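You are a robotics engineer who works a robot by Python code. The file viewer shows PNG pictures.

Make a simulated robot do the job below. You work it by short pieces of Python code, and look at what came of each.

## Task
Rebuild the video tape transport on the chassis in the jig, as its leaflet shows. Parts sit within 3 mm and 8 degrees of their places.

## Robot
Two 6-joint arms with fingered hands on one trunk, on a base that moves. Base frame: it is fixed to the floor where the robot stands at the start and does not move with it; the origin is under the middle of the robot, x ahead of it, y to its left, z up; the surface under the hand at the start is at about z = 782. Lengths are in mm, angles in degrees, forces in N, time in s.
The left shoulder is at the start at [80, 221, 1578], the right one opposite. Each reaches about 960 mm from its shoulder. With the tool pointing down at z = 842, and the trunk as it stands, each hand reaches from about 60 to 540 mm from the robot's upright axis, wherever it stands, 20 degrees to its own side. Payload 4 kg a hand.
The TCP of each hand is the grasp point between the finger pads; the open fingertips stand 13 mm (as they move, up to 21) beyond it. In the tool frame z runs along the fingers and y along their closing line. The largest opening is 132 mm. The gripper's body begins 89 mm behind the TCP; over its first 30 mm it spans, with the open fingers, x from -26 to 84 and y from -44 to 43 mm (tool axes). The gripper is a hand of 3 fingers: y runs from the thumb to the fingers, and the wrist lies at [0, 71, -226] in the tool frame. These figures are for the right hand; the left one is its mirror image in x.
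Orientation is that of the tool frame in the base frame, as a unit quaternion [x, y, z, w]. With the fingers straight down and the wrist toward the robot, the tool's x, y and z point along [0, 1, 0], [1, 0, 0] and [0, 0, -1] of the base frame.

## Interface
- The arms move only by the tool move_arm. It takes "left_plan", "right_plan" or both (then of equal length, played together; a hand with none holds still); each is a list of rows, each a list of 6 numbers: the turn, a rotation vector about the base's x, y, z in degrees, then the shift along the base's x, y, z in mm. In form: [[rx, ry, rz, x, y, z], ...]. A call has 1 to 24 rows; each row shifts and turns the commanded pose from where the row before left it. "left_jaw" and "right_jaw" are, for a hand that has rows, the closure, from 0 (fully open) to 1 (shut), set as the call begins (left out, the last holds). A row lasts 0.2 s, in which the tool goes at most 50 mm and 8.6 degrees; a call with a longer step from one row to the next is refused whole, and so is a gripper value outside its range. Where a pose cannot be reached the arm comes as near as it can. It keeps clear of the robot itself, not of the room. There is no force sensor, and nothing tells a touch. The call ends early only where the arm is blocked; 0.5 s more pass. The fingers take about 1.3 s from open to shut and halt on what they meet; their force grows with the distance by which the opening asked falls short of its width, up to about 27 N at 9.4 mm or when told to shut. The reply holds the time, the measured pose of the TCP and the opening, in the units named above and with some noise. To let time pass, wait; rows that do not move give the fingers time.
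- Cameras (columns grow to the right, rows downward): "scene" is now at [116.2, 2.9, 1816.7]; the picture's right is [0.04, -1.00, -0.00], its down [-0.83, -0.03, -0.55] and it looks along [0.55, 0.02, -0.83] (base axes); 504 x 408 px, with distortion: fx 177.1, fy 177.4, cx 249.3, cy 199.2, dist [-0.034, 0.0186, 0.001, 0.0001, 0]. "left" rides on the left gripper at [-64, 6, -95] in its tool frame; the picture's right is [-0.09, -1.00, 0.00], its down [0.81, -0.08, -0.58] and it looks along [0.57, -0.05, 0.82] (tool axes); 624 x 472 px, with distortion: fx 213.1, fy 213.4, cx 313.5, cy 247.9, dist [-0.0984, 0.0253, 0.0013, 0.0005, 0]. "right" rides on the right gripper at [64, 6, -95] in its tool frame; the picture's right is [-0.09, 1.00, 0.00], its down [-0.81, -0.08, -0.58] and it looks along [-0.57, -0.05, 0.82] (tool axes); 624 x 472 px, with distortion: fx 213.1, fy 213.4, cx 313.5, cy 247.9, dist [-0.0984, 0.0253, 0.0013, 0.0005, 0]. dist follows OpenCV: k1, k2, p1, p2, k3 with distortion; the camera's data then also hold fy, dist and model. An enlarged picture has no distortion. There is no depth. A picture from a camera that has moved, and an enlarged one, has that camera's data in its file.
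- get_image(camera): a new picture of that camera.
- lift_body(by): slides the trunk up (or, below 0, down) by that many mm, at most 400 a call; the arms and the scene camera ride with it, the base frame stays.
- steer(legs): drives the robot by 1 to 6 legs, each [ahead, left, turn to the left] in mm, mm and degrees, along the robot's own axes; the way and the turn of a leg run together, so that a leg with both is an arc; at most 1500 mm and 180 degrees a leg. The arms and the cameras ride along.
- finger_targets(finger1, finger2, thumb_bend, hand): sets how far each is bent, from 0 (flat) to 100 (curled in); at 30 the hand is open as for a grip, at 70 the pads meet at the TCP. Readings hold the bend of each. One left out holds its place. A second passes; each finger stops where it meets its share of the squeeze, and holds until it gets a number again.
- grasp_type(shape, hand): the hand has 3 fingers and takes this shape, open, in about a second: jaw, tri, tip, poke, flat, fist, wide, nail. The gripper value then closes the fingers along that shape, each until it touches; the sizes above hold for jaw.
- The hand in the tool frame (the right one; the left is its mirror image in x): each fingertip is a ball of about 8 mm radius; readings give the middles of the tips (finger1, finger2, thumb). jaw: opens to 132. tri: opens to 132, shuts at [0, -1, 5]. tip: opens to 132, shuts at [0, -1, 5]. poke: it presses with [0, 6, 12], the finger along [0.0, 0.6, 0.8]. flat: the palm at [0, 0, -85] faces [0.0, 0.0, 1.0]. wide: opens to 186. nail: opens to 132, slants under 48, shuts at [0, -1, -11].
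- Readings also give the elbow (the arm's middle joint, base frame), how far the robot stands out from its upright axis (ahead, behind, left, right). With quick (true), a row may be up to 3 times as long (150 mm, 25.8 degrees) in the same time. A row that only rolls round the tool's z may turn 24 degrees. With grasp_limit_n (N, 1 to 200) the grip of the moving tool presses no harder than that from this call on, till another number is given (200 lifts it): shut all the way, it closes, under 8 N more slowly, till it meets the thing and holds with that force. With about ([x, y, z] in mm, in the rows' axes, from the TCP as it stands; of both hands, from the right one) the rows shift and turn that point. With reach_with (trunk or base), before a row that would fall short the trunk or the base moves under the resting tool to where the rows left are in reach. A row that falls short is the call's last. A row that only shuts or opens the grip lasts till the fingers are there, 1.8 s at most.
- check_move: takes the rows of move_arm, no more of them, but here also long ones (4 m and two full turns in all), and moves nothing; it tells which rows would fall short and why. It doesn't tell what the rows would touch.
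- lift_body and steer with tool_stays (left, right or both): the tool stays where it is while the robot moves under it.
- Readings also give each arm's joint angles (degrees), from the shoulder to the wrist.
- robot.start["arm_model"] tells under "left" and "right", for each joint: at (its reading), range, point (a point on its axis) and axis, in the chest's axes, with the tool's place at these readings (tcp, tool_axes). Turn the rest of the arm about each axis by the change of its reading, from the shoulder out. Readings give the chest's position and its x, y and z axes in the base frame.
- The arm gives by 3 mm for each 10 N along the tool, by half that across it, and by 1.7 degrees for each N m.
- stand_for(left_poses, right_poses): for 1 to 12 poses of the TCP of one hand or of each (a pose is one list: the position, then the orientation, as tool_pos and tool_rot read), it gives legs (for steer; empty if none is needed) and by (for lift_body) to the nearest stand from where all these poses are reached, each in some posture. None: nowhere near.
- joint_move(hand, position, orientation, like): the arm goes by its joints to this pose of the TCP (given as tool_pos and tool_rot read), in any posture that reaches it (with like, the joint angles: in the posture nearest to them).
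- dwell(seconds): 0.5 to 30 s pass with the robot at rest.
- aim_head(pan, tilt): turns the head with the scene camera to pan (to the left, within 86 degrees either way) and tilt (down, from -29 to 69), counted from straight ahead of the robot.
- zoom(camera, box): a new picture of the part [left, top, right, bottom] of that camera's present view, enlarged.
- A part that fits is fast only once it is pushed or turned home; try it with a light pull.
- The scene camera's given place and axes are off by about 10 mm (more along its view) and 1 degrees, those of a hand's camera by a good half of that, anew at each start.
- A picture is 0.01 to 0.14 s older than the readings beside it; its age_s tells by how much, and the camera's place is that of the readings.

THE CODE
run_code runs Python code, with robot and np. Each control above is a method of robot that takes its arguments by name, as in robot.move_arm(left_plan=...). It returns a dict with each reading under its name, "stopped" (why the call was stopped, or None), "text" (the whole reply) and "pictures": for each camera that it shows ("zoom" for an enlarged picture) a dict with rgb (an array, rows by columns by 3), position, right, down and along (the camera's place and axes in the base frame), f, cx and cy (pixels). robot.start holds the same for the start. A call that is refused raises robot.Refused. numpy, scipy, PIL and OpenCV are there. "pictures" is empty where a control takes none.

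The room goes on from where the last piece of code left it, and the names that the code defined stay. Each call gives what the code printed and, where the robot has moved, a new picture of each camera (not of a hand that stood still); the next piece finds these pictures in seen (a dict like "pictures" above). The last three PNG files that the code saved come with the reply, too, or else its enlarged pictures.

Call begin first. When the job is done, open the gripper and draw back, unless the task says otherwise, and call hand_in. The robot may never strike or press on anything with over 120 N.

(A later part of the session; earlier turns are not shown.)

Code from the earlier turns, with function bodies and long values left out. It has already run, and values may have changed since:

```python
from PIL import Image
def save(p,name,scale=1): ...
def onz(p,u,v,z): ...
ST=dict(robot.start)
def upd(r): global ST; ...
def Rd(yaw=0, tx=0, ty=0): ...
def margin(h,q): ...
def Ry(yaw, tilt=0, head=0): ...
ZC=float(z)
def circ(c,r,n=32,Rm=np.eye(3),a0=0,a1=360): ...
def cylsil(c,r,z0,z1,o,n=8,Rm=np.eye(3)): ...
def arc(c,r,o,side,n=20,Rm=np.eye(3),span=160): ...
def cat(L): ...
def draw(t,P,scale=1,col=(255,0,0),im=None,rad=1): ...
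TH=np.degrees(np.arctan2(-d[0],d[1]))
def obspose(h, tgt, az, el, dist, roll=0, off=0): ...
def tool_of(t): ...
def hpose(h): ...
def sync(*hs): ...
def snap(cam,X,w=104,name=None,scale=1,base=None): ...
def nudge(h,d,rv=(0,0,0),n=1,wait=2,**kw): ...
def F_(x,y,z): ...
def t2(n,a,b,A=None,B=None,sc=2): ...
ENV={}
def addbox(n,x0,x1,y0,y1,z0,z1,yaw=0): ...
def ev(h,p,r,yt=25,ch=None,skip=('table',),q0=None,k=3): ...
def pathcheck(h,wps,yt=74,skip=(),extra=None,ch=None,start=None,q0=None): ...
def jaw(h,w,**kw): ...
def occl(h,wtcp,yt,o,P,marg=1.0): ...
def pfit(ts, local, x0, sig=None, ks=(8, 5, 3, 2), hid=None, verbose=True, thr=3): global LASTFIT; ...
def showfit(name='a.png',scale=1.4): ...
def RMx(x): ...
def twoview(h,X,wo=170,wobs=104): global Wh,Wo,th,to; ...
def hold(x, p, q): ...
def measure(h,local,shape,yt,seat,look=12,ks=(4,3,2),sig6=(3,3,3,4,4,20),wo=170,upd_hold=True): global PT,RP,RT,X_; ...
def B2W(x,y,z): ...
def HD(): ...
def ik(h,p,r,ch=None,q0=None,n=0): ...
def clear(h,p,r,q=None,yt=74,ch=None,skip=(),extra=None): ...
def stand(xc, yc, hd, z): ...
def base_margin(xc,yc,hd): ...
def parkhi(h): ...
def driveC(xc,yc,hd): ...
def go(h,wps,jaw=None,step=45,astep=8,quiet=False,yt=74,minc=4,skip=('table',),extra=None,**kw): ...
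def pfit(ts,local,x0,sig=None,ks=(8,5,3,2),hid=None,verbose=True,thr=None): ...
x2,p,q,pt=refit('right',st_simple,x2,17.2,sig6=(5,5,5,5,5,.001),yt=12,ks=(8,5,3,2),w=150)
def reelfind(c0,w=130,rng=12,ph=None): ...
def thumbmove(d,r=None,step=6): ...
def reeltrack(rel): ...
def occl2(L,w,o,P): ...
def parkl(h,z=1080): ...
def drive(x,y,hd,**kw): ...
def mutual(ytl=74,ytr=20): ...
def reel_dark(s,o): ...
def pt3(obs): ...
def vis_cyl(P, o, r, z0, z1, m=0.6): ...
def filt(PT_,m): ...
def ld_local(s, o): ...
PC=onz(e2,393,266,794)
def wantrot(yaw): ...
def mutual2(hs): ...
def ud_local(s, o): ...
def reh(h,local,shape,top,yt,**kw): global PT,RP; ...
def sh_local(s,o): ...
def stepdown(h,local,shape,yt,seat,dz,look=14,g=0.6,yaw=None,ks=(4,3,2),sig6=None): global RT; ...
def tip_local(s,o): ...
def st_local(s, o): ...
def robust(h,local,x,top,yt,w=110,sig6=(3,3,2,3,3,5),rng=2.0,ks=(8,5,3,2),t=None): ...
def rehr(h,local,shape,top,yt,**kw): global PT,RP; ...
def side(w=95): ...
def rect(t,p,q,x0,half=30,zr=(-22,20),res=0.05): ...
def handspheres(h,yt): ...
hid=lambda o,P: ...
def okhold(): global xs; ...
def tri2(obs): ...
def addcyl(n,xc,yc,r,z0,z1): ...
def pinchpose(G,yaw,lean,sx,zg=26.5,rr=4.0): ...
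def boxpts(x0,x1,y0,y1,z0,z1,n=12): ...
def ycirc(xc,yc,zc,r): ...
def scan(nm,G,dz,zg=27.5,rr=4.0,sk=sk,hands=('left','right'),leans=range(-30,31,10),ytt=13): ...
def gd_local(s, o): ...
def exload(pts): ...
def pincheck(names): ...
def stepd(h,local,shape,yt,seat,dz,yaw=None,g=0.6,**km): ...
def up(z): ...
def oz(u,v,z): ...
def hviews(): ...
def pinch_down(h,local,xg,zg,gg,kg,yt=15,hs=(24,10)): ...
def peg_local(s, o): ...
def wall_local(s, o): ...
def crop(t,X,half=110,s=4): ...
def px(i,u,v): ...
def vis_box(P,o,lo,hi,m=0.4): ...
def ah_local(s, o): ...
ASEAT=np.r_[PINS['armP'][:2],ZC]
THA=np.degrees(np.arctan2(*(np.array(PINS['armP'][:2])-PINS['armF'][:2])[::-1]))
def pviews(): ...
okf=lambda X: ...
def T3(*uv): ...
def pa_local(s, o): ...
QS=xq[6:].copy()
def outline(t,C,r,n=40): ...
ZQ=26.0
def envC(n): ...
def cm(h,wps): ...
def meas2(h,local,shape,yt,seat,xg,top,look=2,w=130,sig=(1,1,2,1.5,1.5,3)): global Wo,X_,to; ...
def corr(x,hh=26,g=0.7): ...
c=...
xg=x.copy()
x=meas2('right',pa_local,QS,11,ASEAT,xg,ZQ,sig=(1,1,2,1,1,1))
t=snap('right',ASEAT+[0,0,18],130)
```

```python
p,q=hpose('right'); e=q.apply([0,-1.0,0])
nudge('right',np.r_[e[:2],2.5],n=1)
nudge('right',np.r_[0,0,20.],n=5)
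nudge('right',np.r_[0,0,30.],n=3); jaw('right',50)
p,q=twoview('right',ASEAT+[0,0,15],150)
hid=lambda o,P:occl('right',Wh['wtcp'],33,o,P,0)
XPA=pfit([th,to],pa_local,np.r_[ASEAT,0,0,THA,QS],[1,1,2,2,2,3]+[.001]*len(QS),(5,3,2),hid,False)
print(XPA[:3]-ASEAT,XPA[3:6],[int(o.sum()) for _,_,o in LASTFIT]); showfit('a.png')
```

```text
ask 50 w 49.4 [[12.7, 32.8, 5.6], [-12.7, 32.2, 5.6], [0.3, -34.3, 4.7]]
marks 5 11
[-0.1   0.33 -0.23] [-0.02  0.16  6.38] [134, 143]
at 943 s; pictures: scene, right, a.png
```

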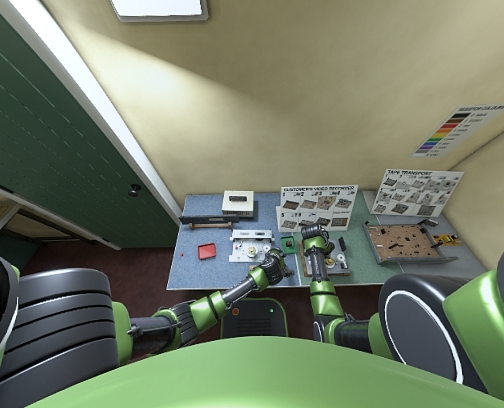

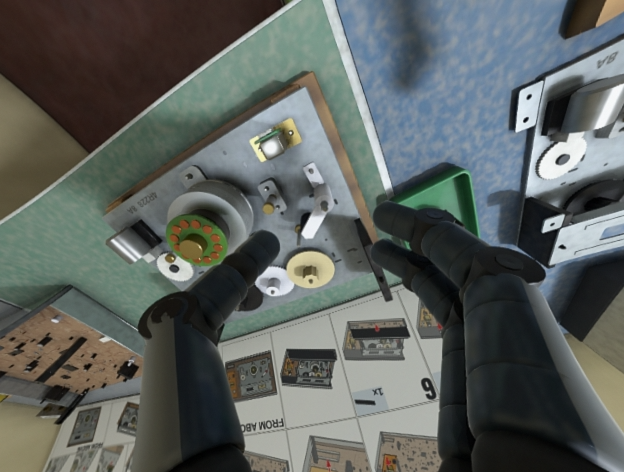

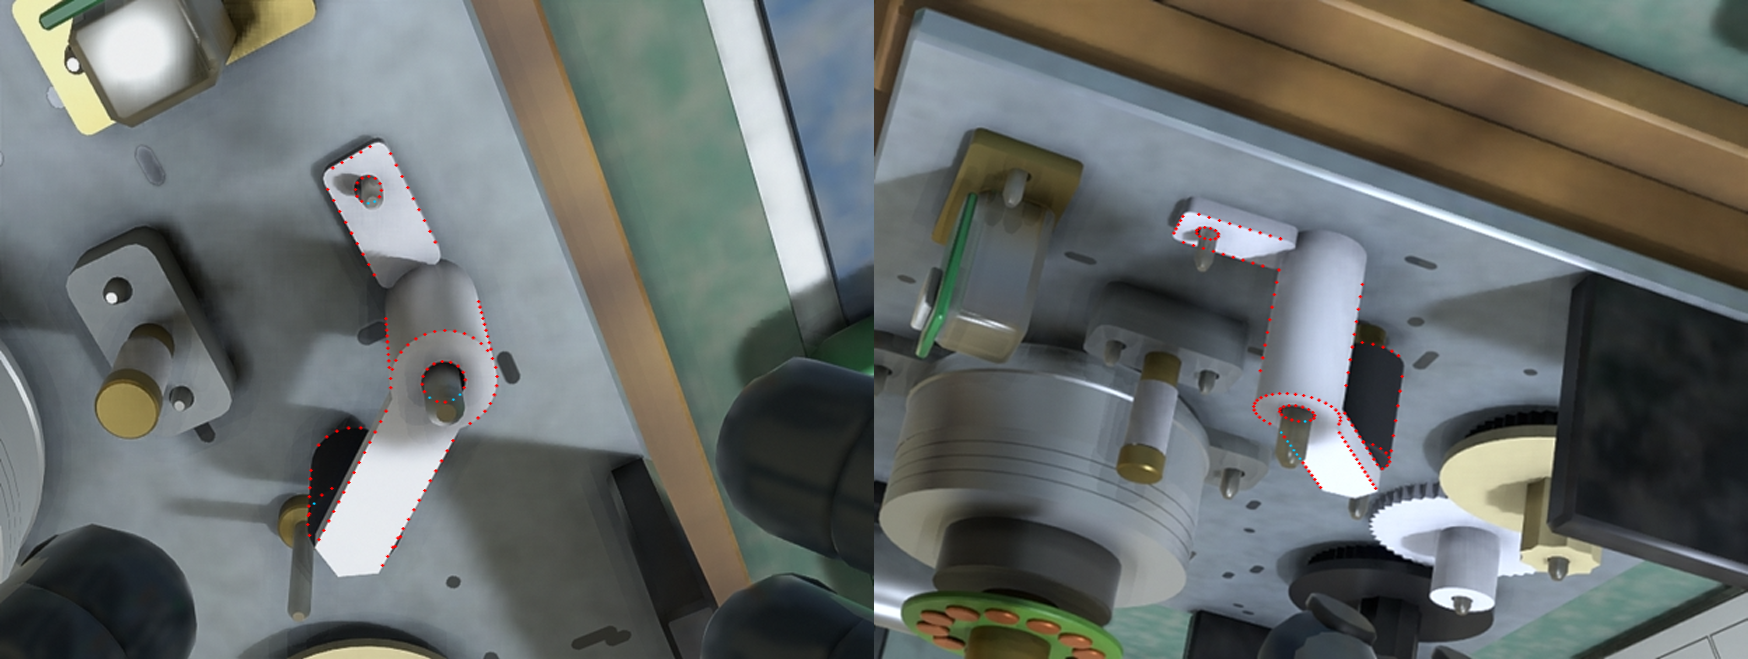

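```python
p,q=hpose('right'); sync()
go('right',[(p+[0,0,50],q),(B2W(370,-330,1040),Ry(HD()+105,12,HD()))],step=35,yt=33)
go('left',[([560,180,990],Ry(-140,35,-60)),([570,400,1040],Ry(-115,20,-30))],step=40,yt=48)
PC=np.array(PC,float); print(PC)
for st_ in [(-440,400,0),(-407,418,0),(-420,430,0),(-510,600,10),(-500,560,0),(-500,650,0),(-480,500,5)]:
    ch=stand(*st_,1578); out=[]
    for yw in (-70,-85,-100,-115,-130,-145):
        s=[ik('left',np.r_[PC[:2],z],Rd(yw),ch,q0=ST['left_joint angles']) for z in (782,900)]
        out.append((yw,min(round(margin('left',a[0])) if a else -1 for a in s)))
    print(st_,round(base_margin(*st_)),out)
```

```text
right at [ 567.83 -177.07 1040.55] err [ 1.04 -0.3   0.55] [-0.02  0.21 -0.03] w 49.6 q [10, -23, 0, 127, -35, -76, -110] t 944.5
   clearance (46.5, 'stat2', 'finger')
left at [ 568.61  400.52 1040.12] err [-1.39  0.52  0.12] [-0.01 -0.11 -0.15] w 79.5 q [2, -22, 0, 126, -25, -68, -112] t 947.8
   clearance (59.0, 'other', 'finger')
[564.89 563.98 794.  ]
(-440, 400, 0) 128 [(-70, 32), (-85, 42), (-100, 52), (-115, 42), (-130, 21), (-145, -1)]
(-407, 418, 0) 100 [(-70, 31), (-85, 41), (-100, 51), (-115, 43), (-130, 22), (-145, -1)]
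(-420, 430, 0) 93 [(-70, 29), (-85, 39), (-100, 49), (-115, 46), (-130, 26), (-145, 0)]
(-510, 600, 10) 80 [(-70, -1), (-85, -1), (-100, -1), (-115, 28), (-130, 37), (-145, 42)]
(-500, 560, 0) 55 [(-70, 18), (-85, 26), (-100, 36), (-115, 45), (-130, 53), (-145, 35)]
(-500, 650, 0) 45 [(-70, -1), (-85, 19), (-100, 28), (-115, 37), (-130, 47), (-145, 50)]
(-480, 500, 5) 70 [(-70, 22), (-85, 31), (-100, 41), (-115, 49), (-130, 44), (-145, 24)]
at 948 s; pictures: scene, right, left
```

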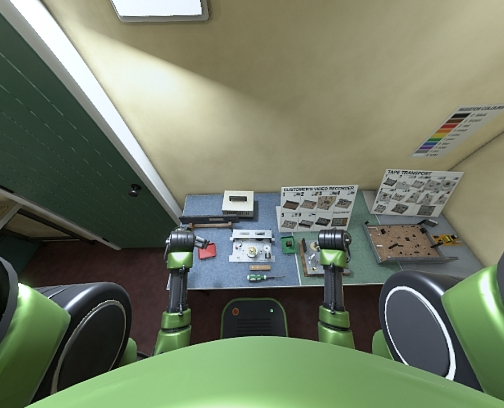

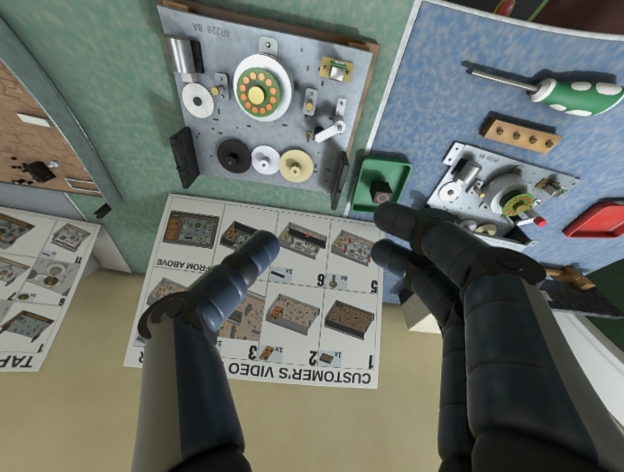

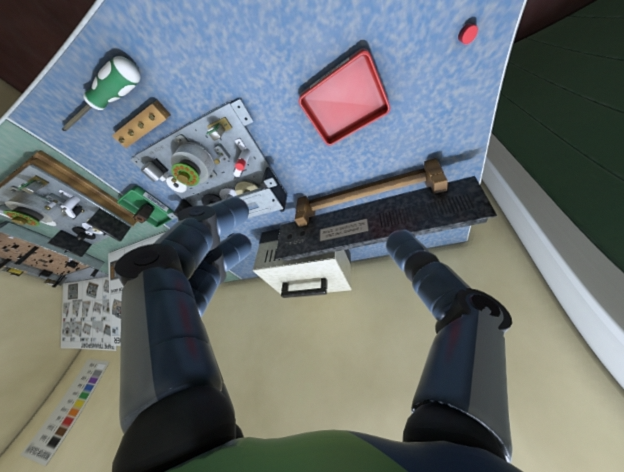

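```python
addcyl('patube',-70.7,90.9,7.2,ZC,ZC+30.4)
aC=-54.1+XPA[5]-TH; cx_,cy_=-70.7+16*np.cos(np.radians(aC)),90.9+16*np.sin(np.radians(aC))
addbox('paarm',cx_-18,cx_+18,cy_-6,cy_+6,ZC+6,ZC+30.4,yaw=aC)
print(ENV['paarm'])
upd(robot.grasp_type(shape='nail',hand='left')); sync()
go('left',[([560,500,980],Ry(-105,8,0)),(np.r_[PC[:2],870],Rd(-100))],jaw=1-40/132,step=35,yt=30)
print(ST['left_fingertips'],ST['left_gripper_width'])
t=snap('left',PC-[0,0,6],90); Image.fromarray(draw(t,np.array([PC]),1.3)).save('a.png')
```

```text
(array([ 573.56, -169.32,  833.82]), array([[ 0.67,  0.74,  0.  ],
       [-0.74,  0.67, -0.  ],
       [-0.  ,  0.  ,  1.  ]]), array([18. ,  6. , 12.2]))
left at [567.51 562.94 868.4 ] err [ 2.62 -1.04 -1.6 ] [-0.02  0.27 -0.11] w 40.7 q [20, -3, 0, 82, -38, -60, -111] t 950.9
   clearance (62.2, 'cap', 'finger')
[[-11.8, 28.6, -10.8], [12.6, 27.5, -11.1], [0.1, -30.2, -12.4]] 40.7
at 951 s; pictures: scene, left, a.png
```

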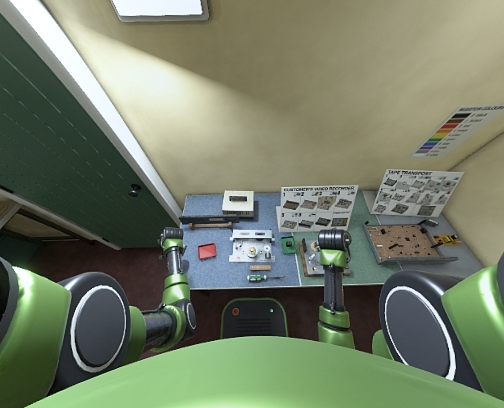

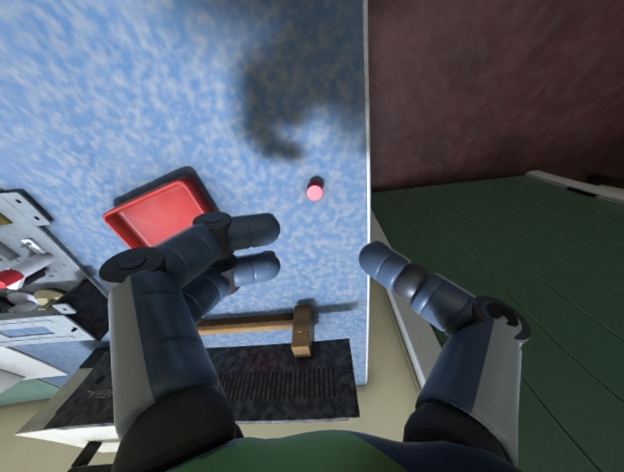

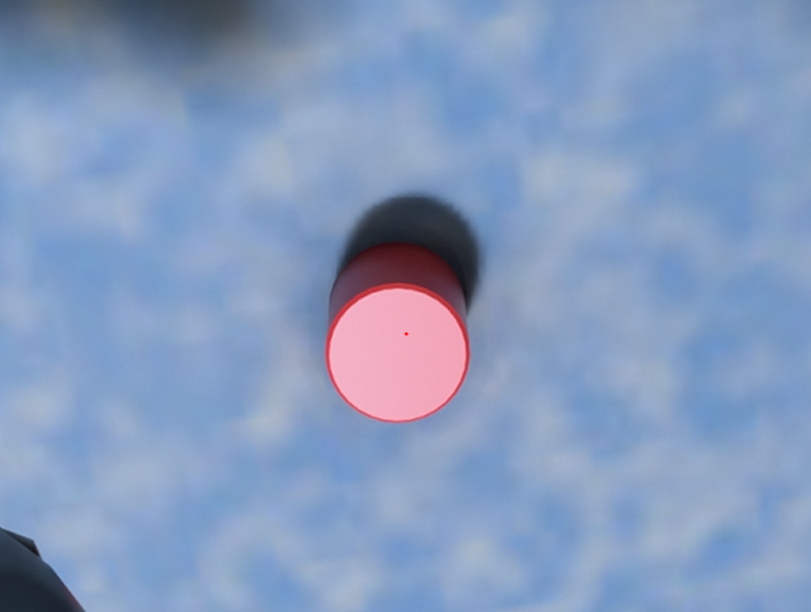

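```python
def cap_local(s,o):
    # s: height, r, top r
    out=[circ([0,0,s[0]],s[2],28)]
    rho=np.hypot(o[0],o[1])
    if rho>0.2*o[2]:
        out+=cylsil([0,0,0],s[1],1.5,s[0]-1.5,o,6)+[arc([0,0,0],s[1],o,'near',12,span=140)]
    return cat(out)
t1=t
xc=np.r_[onz(t1,[398/1.3,354/1.3],794)[:2] if False else PC[:2]+[2,0],782,0,0,0,12,7.2,6.7]
c=onz(t1,(398/1.3,354/1.3),794); print(c); xc[:2]=c[:2]
xc=pfit([t1],cap_local,xc,[3,3,.001,.001,.001,.001,2,1,1],(8,5,3,2),None,True); print(xc)
nudge('left',np.r_[xc[:2]-hpose('left')[0][:2],-40],n=4)
t2=snap('left',xc[:3]+[0,0,6],100); p,q=tool_of(t2)
x2=pfit([t2],cap_local,xc,[3,3,.001,.001,.001,.001,2,1,1],(12,8,5,3,2),None,True); print(x2,q.inv().apply(x2[:3]-p)); showfit('a.png')
```

```text
Traceback (most recent call last):
  File "code283", line 10, in <module>
    c=onz(t1,(398/1.3,354/1.3),794); print(c); xc[:2]=c[:2]
TypeError: onz() missing 1 required positional argument: 'z'
at 951 s; pictures: none, as the robot has not moved
```

```python
xc=np.r_[PC[:2],782,0,0,0,12,7.2,6.7]
c=onz(t1,398/1.3,354/1.3,794); print(c); xc[:2]=c[:2]
xc=pfit([t1],cap_local,xc,[3,3,.001,.001,.001,.001,2,1,1],(8,5,3,2),None,True); print(xc)
nudge('left',np.r_[xc[:2]-hpose('left')[0][:2],-40],n=4)
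t2=snap('left',xc[:3]+[0,0,6],100); p,q=tool_of(t2)
x2=pfit([t2],cap_local,xc,[3,3,.001,.001,.001,.001,2,1,1],(12,8,5,3,2),None,True); print(x2,q.inv().apply(x2[:3]-p)); showfit('a.png')
```

```text
[566.9  563.07 794.  ]
pose [566.63 562.99 782.     0.     0.    -0.    13.02   6.98   6.61] sd [0.09 0.03 0.   0.   0.   0.  ] n [51] med px 0.06 inl 0.98
[566.63 562.99 782.     0.     0.    -0.    13.02   6.98   6.61]
pose [567.23 563.12 782.     0.     0.    -0.    13.16   7.01   6.66] sd [0.09 0.03 0.   0.   0.   0.  ] n [52] med px 0.10 inl 0.98
[567.23 563.12 782.     0.     0.    -0.    13.16   7.01   6.66] [ 1.94  0.32 47.39]
at 952 s; pictures: scene, left, a.png
```

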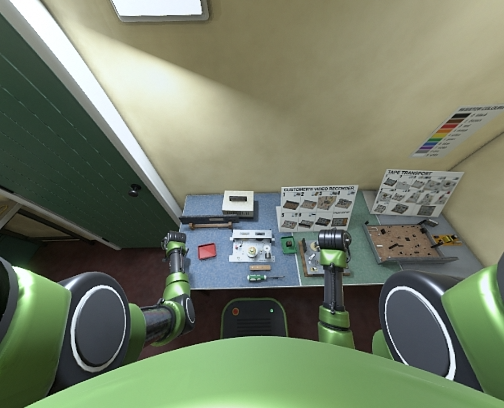

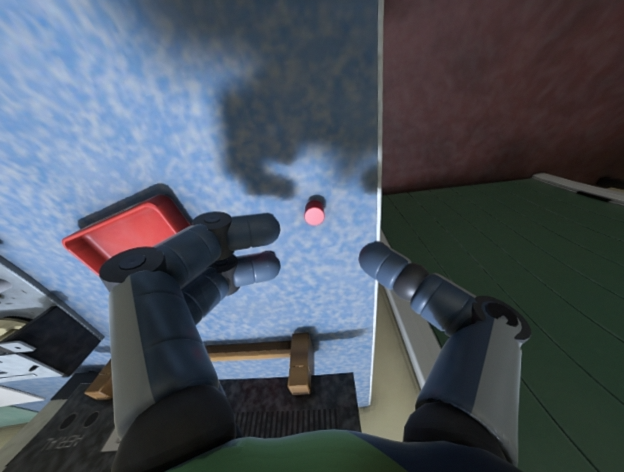

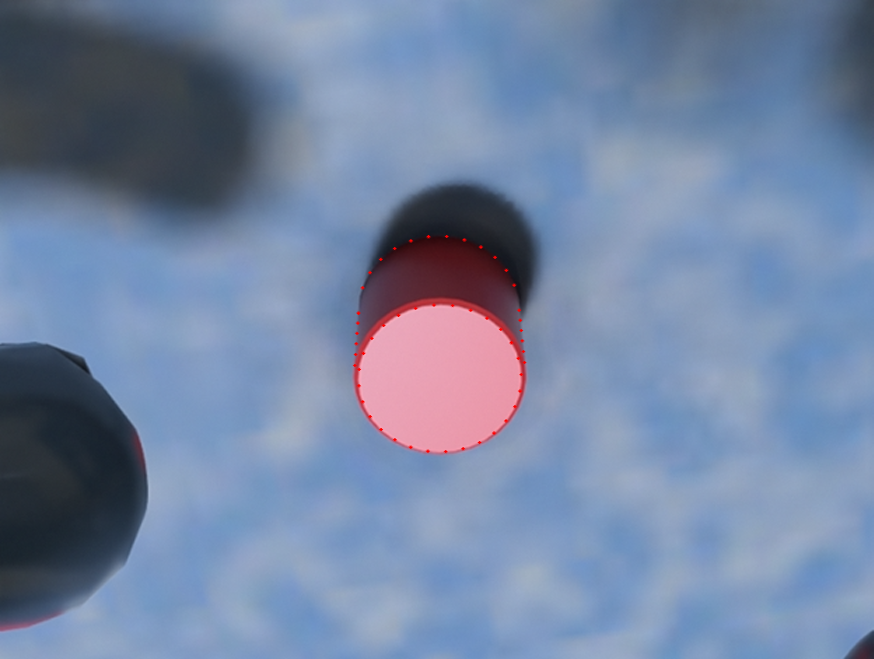

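```python
CS=np.array([13.1,7.0,6.65]); xc=np.r_[x2[:6],CS]
jaw('left',22,grasp_limit_n=5)
L=handspheres('left',('n',19))[:36]; print(L[np.argsort(-(L[:,2]+L[:,3]))[:9]])
```

```text
ask 22 w 21.9 [[-12.1, 18.5, -11.4], [11.7, 19.2, -10.6], [-0.3, -20.7, -11.5]]
[[ -0.   -20.   -11.3    9.2 ]
 [-12.    19.   -11.     8.7 ]
 [ 12.    19.   -11.     8.7 ]
 [ 12.    26.33 -13.33   8.97]
 [-12.    26.33 -13.33   8.97]
 [ -0.   -25.33 -15.53   9.63]
 [-12.    33.67 -15.67   9.23]
 [ 12.    33.67 -15.67   9.23]
 [ 12.    41.   -18.     9.5 ]]
at 954 s; pictures: scene, left
```

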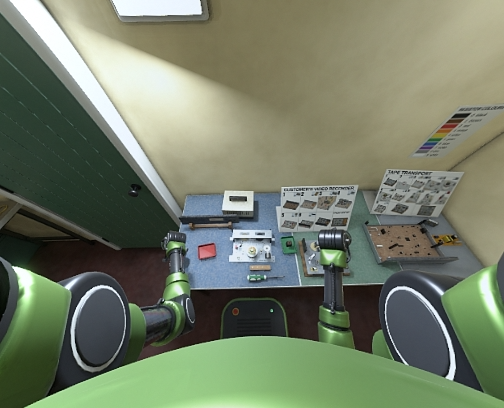

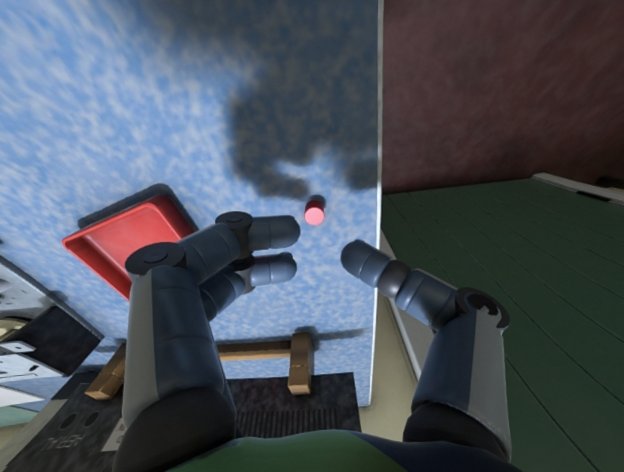

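```python
ZCAP=9.5; gc=np.array([0,2.0,-11.2]); kc=dict(w=110,sig6=(3,3,2,.001,.001,.001),rng=1.0)
xc=pinch_down('left',cap_local,xc,ZCAP,gc,kc,yt=('n',19),hs=(20,7))
print(hpose('left')[0]); showfit('a.png')
```

```text
x [567.13 563.07 782.46   0.     0.     0.  ] top in tool [ 1.73  0.44 37.67] n 51 score 46 w 21.9
d [  1.77   1.21 -28.88]
 x [566.02 563.1  784.37   0.     0.     0.  ] top in tool [0.32 1.4  8.81] n 51 score 41 w 21.6
d [  0.32   0.55 -13.01]
 x [565.28 564.06 784.79   0.    -0.     0.  ] top in tool [ 0.49  2.49 -5.15] n 52 score 41 w 21.6
d [ 0.38 -0.57 -6.05]
 x [565.59 563.18 782.58   0.    -0.     0.  ] top in tool [ -0.26   1.89 -11.26] n 51 score 42 w 21.6
[566.13 564.99 780.81]
at 957 s; pictures: scene, left, a.png
```

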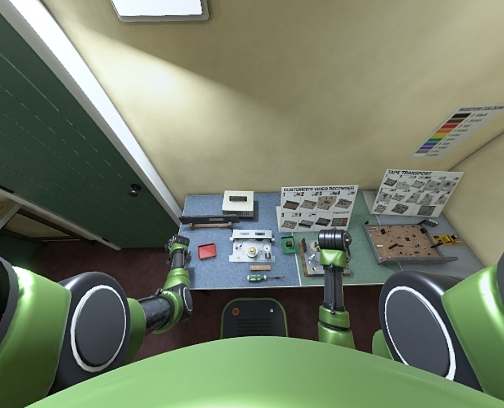

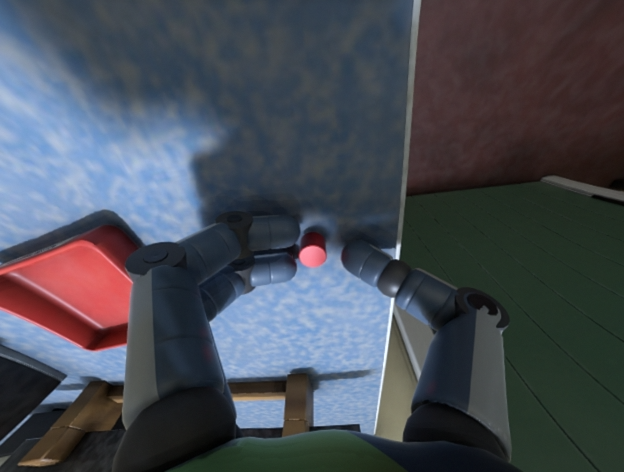

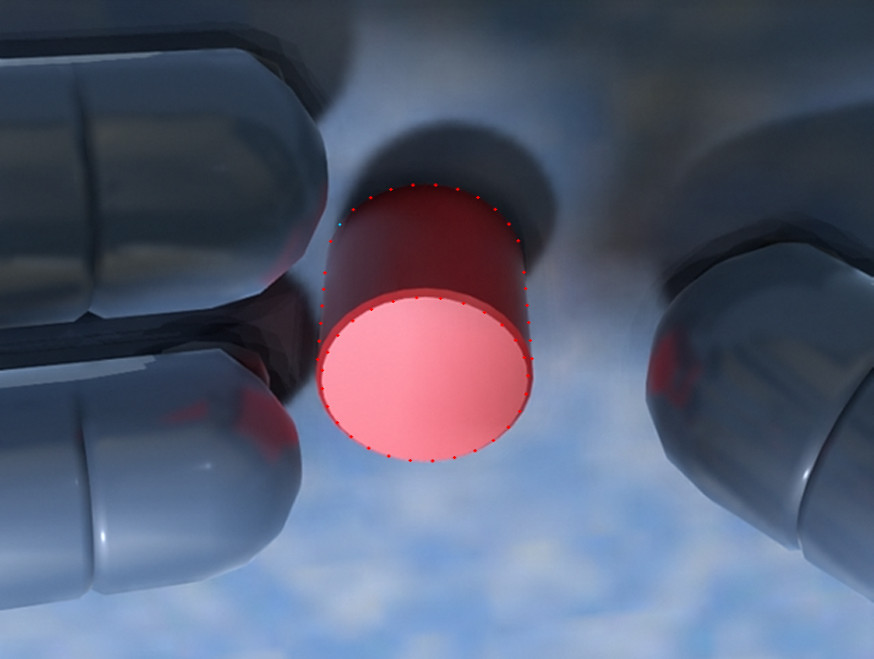

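```python
nudge('left',np.array([0,0,-0.7]),n=1)
jaw('left',11,grasp_limit_n=5)
xc,p,q,pt=robust('left',cap_local,xc,ZCAP,('n',13),**kc)
jaw('left',2.5,grasp_limit_n=5)
xc,p,q,pt=robust('left',cap_local,xc,ZCAP,('n',10),w=110,sig6=(3,3,1,3,3,.001),rng=1.0)
PT,RP=hold(xc,p,q); print(PT)
nudge('left',np.array([0,0,6.]),n=2)
krc=dict(w=110,sig6=(2,2,1,3,3,.001),rng=1.0)
x=rehr('left',cap_local,CS,ZCAP,('n',10),**krc); print(PT,RP.as_rotvec(degrees=True)); showfit('a.png')
```

```text
ask 11 w 10.5 [[-12.4, 12.5, -10.2], [12.0, 13.2, -10.4], [-0.2, -14.2, -11.5]]
 x [568.23 562.68 782.27   0.    -0.     0.  ] top in tool [ -0.17   1.67 -12.02] n 39 score 16 w 10.5
ask 2.5 w 3.1 [[-11.8, 10.3, -11.3], [12.0, 8.1, -11.1], [-0.2, -10.5, -11.8]]
 x [567.85 564.01 782.64   3.22  -0.87   0.  ] top in tool [ -0.93   1.1  -12.15] n 27 score 22 w 3.1
[-0.83  0.54 -2.67]
 x [565.22 563.73 788.17   3.53  -0.87  -0.04] top in tool [ -0.94   1.13 -12.03] n 26 score 21 w 3.3
[-0.88  0.51 -2.56] [-175.62   15.56    1.11]
at 961 s; pictures: scene, left, a.png
```

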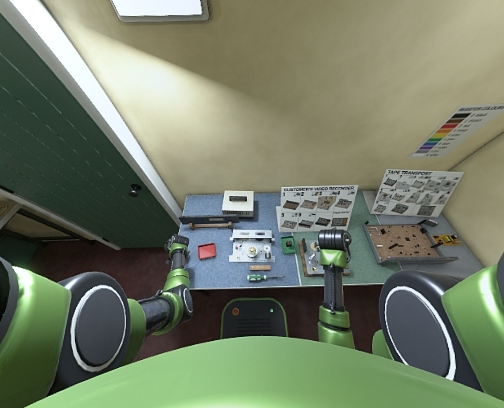

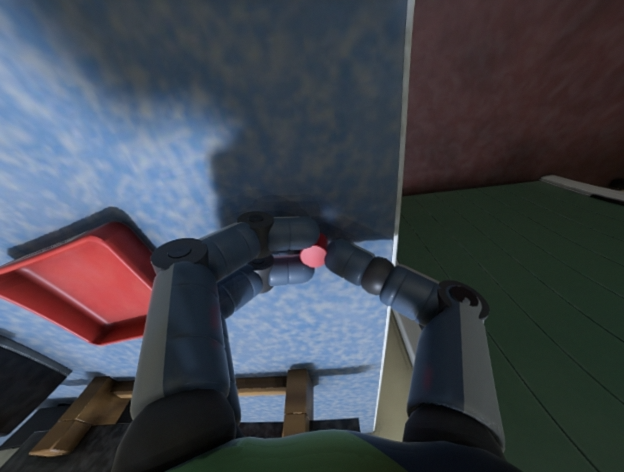

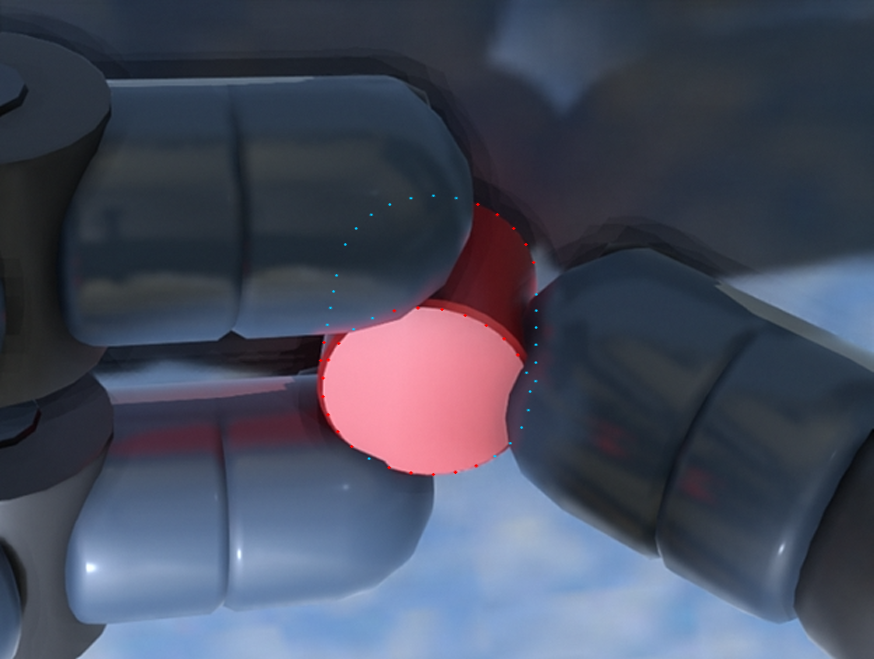

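```python
rows=[[0,0,0,0,0,8],[0,0,0,0,0,-8]]*3+[[0]*6]*2
upd(robot.move_arm(left_plan=rows))
for i in range(4):
    x=rehr('left',cap_local,CS,ZCAP,('n',10),**krc); print(PT,RP.as_rotvec(degrees=True),ST['left_fingertips'])
    upd(robot.dwell(seconds=3))
showfit('a.png')
```

```text
x [566.11 563.86 788.56   3.72  -0.81  -0.07] top in tool [ -0.93   1.12 -12.01] n 26 score 21 w 3.3
[-0.87  0.47 -2.53] [-175.44   15.55    1.09] [[-11.8, 10.3, -11.3], [12.0, 8.1, -11.1], [-0.2, -10.5, -11.8]]
 x [565.96 563.84 788.81   3.71  -0.82  -0.06] top in tool [ -1.     1.1  -12.14] n 27 score 21 w 3.3
[-0.94  0.46 -2.66] [-175.49   15.55    1.1 ] [[-11.2, 9.5, -11.2], [12.0, 8.1, -11.1], [-0.2, -10.5, -11.8]]
 x [565.81 562.94 788.8   -2.42   0.76  -0.06] top in tool [ -0.92   0.97 -12.14] n 26 score 21 w 2.4
[-0.93  1.37 -2.65] [176.88 -15.66   0.48] [[-11.2, 9.5, -11.2], [12.0, 8.1, -11.1], [0.0, -10.1, -10.4]]
 x [566.11 563.83 788.76   4.01  -1.82  -0.06] top in tool [ -1.01   1.16 -12.09] n 23 score 18 w 2.7
[-0.79  0.44 -2.62] [-175.08   15.52    2.59] [[-11.2, 9.5, -11.2], [12.0, 8.1, -11.1], [-0.5, -10.1, -11.5]]
at 974 s; pictures: scene, a.png
```

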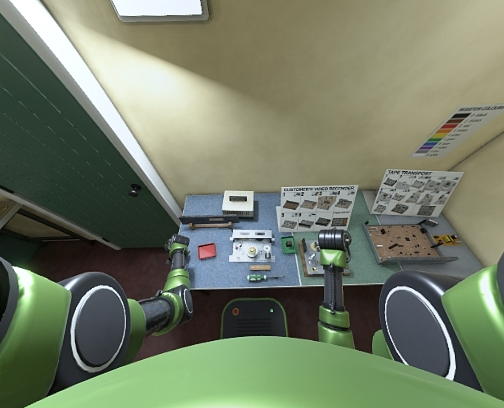

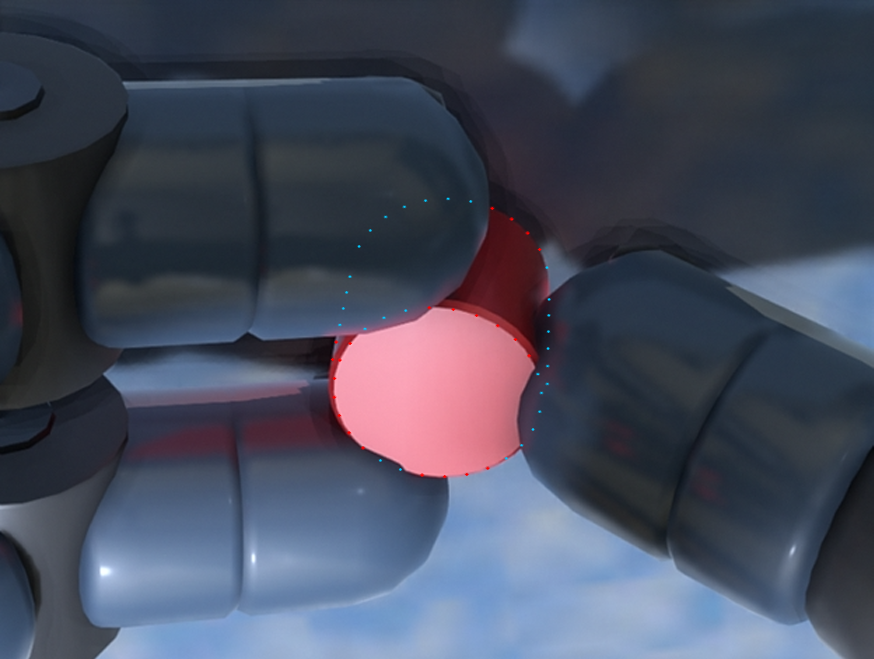

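```python
ENV.pop('cap',None); sync(); p,q=hpose('left')
LOADC=exload([[0,0,6.5,8]])
go('left',[(p+[0,0,30],q)],step=8,yt=('n',10),extra=LOADC)
go('left',[(F_(-30,740,850),Rd(-108)),(F_(-40,620,885),Rd(-120))],step=18,astep=5,yt=('n',10),extra=LOADC)
x=rehr('left',cap_local,CS,ZCAP,('n',10),**krc); print(PT,RP.as_rotvec(degrees=True))
p,q=hpose('left'); pr,qr=hpose('right')
for s in np.linspace(0,1,8):
    d=F_(-10*s,-410*s,0)-F_(0,0,0); ch=stand(-440-10*s,400-410*s,0,1575)
    print(round(s,2),clear('left',p+d,q,ST['left_joint angles'],('n',10),ch,('table',),LOADC)[:1],clear('right',pr+d,qr,ST['right_joint angles'],33,ch,('table',))[:1])
```

```text
left at [566.21 565.08 817.03] err [-0.75  0.96  0.89] [0.05 0.1  0.06] w 2.7 q [21, 0, 0, 69, -42, -52, -103] t 975.6
   clearance (54.5, 'rtray', 'finger')
left at [555.11 371.41 884.67] err [-2.12 -1.07 -0.33] [ 0.11 -0.02  0.32] w 2.7 q [-12, -13, 0, 94, -40, -69, -101] t 978.5
   clearance (48.4, 'rtray', 'finger')
 x [553.91 371.05 887.13   1.18   0.27 -19.55] top in tool [ -0.73   1.03 -11.96] n 27 score 19 w 2.7
[-0.86  0.91 -2.46] [-178.45   15.81   -1.11]
0.0 [(72.8, 'other', 'finger')] [(157.5, 'sthub1', 'finger')]
0.14 [(47.1, 'other', 'finger')] [(149.0, 'sthub2', 'finger')]
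0.29 [(43.8, 'other', 'load')] [(145.4, 'sthub3', 'finger')]
0.43 [(43.8, 'other', 'load')] [(158.9, 'sthub3', 'finger')]
0.57 [(43.8, 'other', 'load')] [(171.5, 'wR', 'finger')]
0.71 [(43.8, 'other', 'load')] [(150.4, 'vcrfront', 'finger')]
0.86 [(43.8, 'other', 'load')] [(143.4, 'vcrfront', 'finger')]
1.0 [(64.2, 'other', 'finger')] [(137.2, 'vcrfront', 'finger')]
at 978 s; pictures: scene, left, 3619_zoom.png
```

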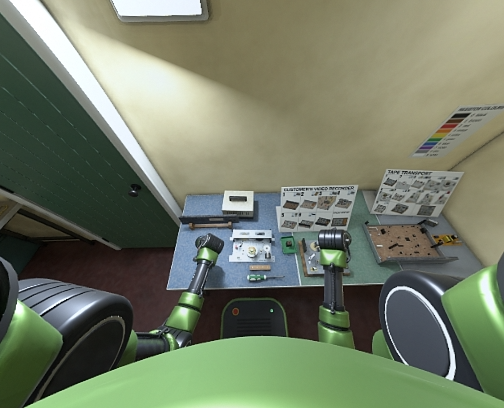

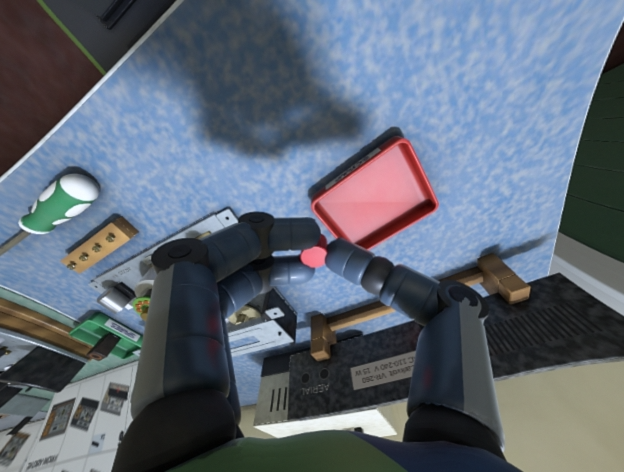

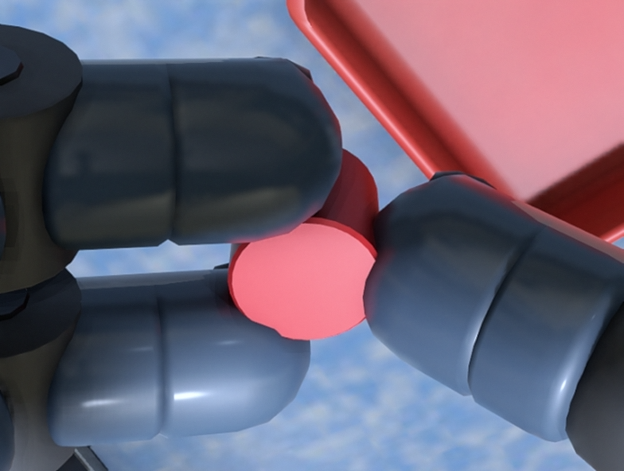

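```python
driveC(-450,-10,0); sync()
x=rehr('left',cap_local,CS,ZCAP,('n',10),**krc); print(PT,RP.as_rotvec(degrees=True))
CSEAT=ASEAT+[0,0,30.3]
for yw in (-105,-120,-135,-150):
    q=Rd(yw); pp=CSEAT-q.apply(PT)
    print(yw,ev('left',pp,q,('n',10),None,('table','armP')+tuple('patube%d'%i for i in range(6)),k=3),clear('left',pp,q,None,('n',18),None,('table','armP','paarm')+tuple('patube%d'%i for i in range(6)))[:2])
q=Rd(-130); pp=CSEAT+[0,0,20]-q.apply(PT)
for az in (15,25,35,48,60):
    for el in (12,18):
        po=obspose('right',CSEAT+[0,0,8],az,el,260,10); e=ev('right',*po,48,k=1)
        print(az,el,e,None if e is None else round(mutual2([('left',pp,q,('n',10)),('right',*po,48)])))
```

```text
base [198.7, -284.3, 4.3] t 981.6 L [571.79 -33.89 885.04] R [ 588.21 -581.93 1040.28]
 x [570.8  -34.33 887.58   2.7   -2.89 -19.14] top in tool [ -0.84   1.46 -12.03] n 23 score 15 w 2.7
[-0.65  0.86 -2.55] [-175.77   15.58    2.31]
-105 ([-34, -3, 0, 77, -39, -87, -69], [(-0.3, 'paarm', 'finger'), (6.6, 'gLroll', 'finger'), (13.9, 'capstan', 'finger')]) [(4.5, 'gLroll', 'finger'), (12.9, 'capstan', 'finger')]
-120 ([-34, -6, 0, 80, -41, -78, -80], [(-0.3, 'paarm', 'finger'), (5.1, 'gLroll', 'finger'), (12.9, 'wL', 'finger')]) [(3.1, 'gLroll', 'finger'), (10.4, 'wL', 'finger')]
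-135 ([-34, -9, 0, 83, -42, -68, -91], [(0.0, 'paarm', 'finger'), (4.8, 'gLroll', 'finger'), (6.2, 'wL', 'finger')]) [(2.7, 'gLroll', 'finger'), (3.0, 'wL', 'finger')]
-150 ([-33, -11, 0, 85, -40, -58, -104], [(1.0, 'paarm', 'finger'), (3.8, 'wL', 'finger'), (7.1, 'gLroll', 'finger')]) [(-0.8, 'wL', 'finger'), (5.4, 'gLroll', 'finger')]
15 12 ([-91, -5, 0, 77, -41, -105, 8], [(67.3, 'jig', 'finger')]) 35
15 18 ([-87, -6, 0, 84, -38, -106, 0], [(75.9, 'drum0', 'finger')]) 5
25 12 ([-90, -13, 0, 84, -45, -97, 1], [(58.3, 'drum0', 'finger')]) 70
25 18 ([-85, -14, 0, 90, -43, -99, -9], [(62.2, 'stat0', 'finger')]) 45
35 12 ([-86, -20, 0, 90, -50, -86, -7], [(43.8, 'drum0', 'finger')]) 83
35 18 ([-81, -20, 0, 95, -47, -88, -17], [(47.2, 'stat0', 'finger')]) 77
48 12 ([-73, -28, 0, 95, -57, -65, -19], [(30.1, 'stat1', 'finger')]) 78
48 18 ([-69, -27, 0, 100, -51, -68, -31], [(32.8, 'stat1', 'finger')]) 72
60 12 ([-50, -31, 0, 96, -58, -37, -39], [(22.6, 'stat2', 'finger')]) 76
60 18 ([-50, -30, 0, 102, -48, -45, -53], [(26.5, 'stat2', 'finger')]) 70
at 982 s; pictures: scene, right, left, 3630_zoom.png
```

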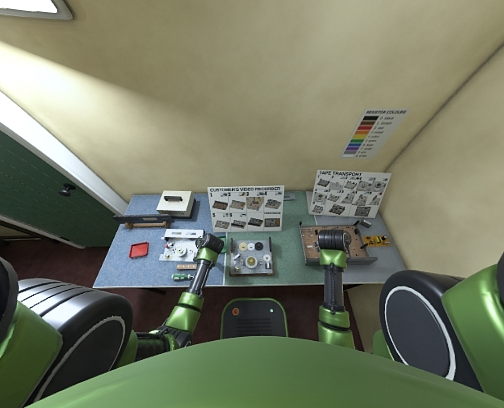

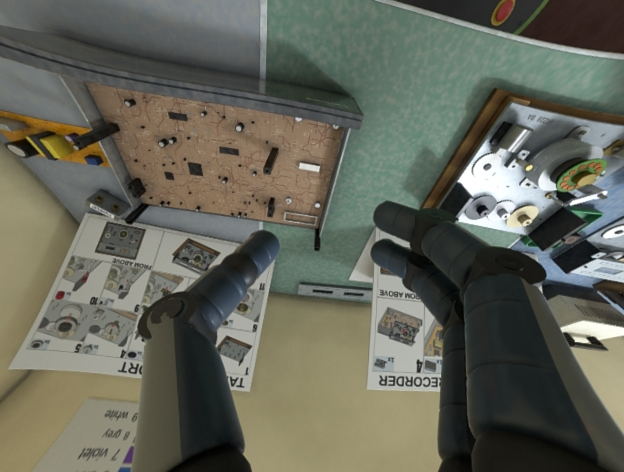

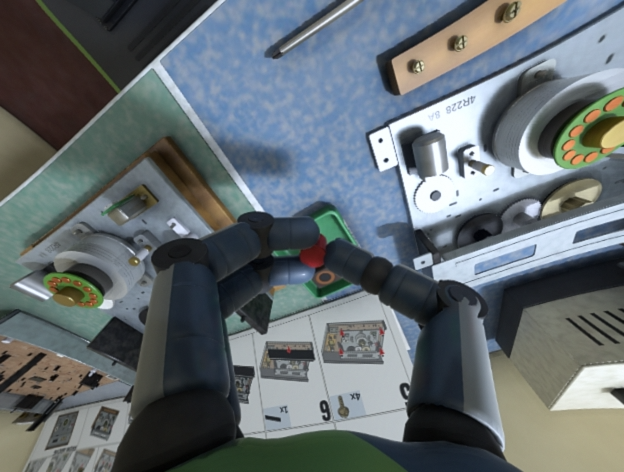

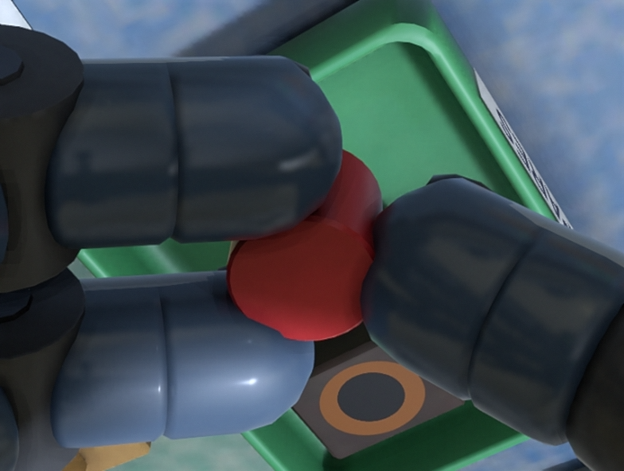

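```python
q=Rd(-108); pp=CSEAT+[0,0,9+22]-q.apply(PT)
go('left',[(F_(-70,150,900),q),(pp,q)],step=15,astep=5,yt=('n',10),extra=LOADC)
po=obspose('right',CSEAT+[0,0,10],32,13,260,10)
wr=[([520,-470,1000],Ry(120,25,30)),po]
print(pathcheck('right',wr,48,('table',)),[round(mutual2([('left',pp,q,('n',10)),('right',*w,48)])) for w in wr]); print(cm('right',wr))
```

```text
left at [ 563.52 -155.7   873.62] err [-0.12  1.2  -0.74] [ 0.12 -0.05  0.07] w 2.7 q [-35, -6, 0, 86, -39, -90, -74] t 984.1
   clearance (20.5, 'armP', 'load')
[((106.3, 'vcrfront', 'finger'), 19), ((49.9, 'drum0', 'finger'), 20)] [151, 85]
every row is in reach
right fingertips at the last pose, as now bent (base frame): [[413.0, -204.0, 880.0], [429.0, -196.0, 896.0], [457.0, -256.0, 882.0]]
at 984 s; pictures: scene, left
```

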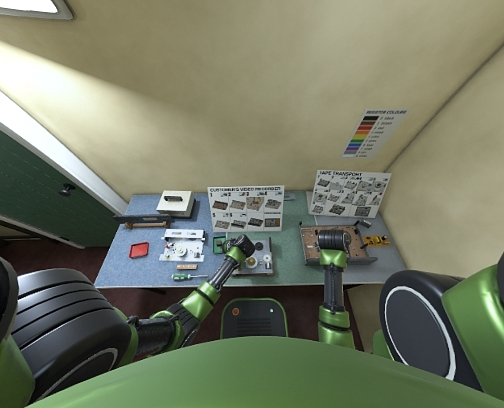

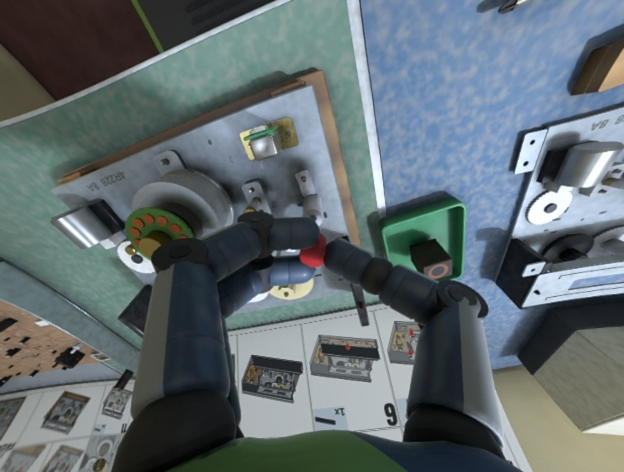

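```python
go('right',wr,jaw=1-80/132,step=35,yt=48)
x=measure('left',cap_local,CS,('n',10),CSEAT,look=-4,wo=130,sig6=(2,2,2,3,3,.001)); showfit('a.png')
```

```text
right at [ 434.52 -229.4   890.46] err [-1.8  -0.72  1.03] [-0.08  0.04 -0.11] w 78.9 q [-89, -19, 0, 90, -48, -92, -5] t 987.1
   clearance (49.9, 'drum0', 'finger')
marks 3 9
part-seat [-0.42  2.44 29.62] tilt [ 2.2  -0.89] yaw -7.9 slip [ 0.1  -0.   -0.31] n [25, 5] score 22 w 2.8
at 987 s; pictures: scene, right, a.png
```

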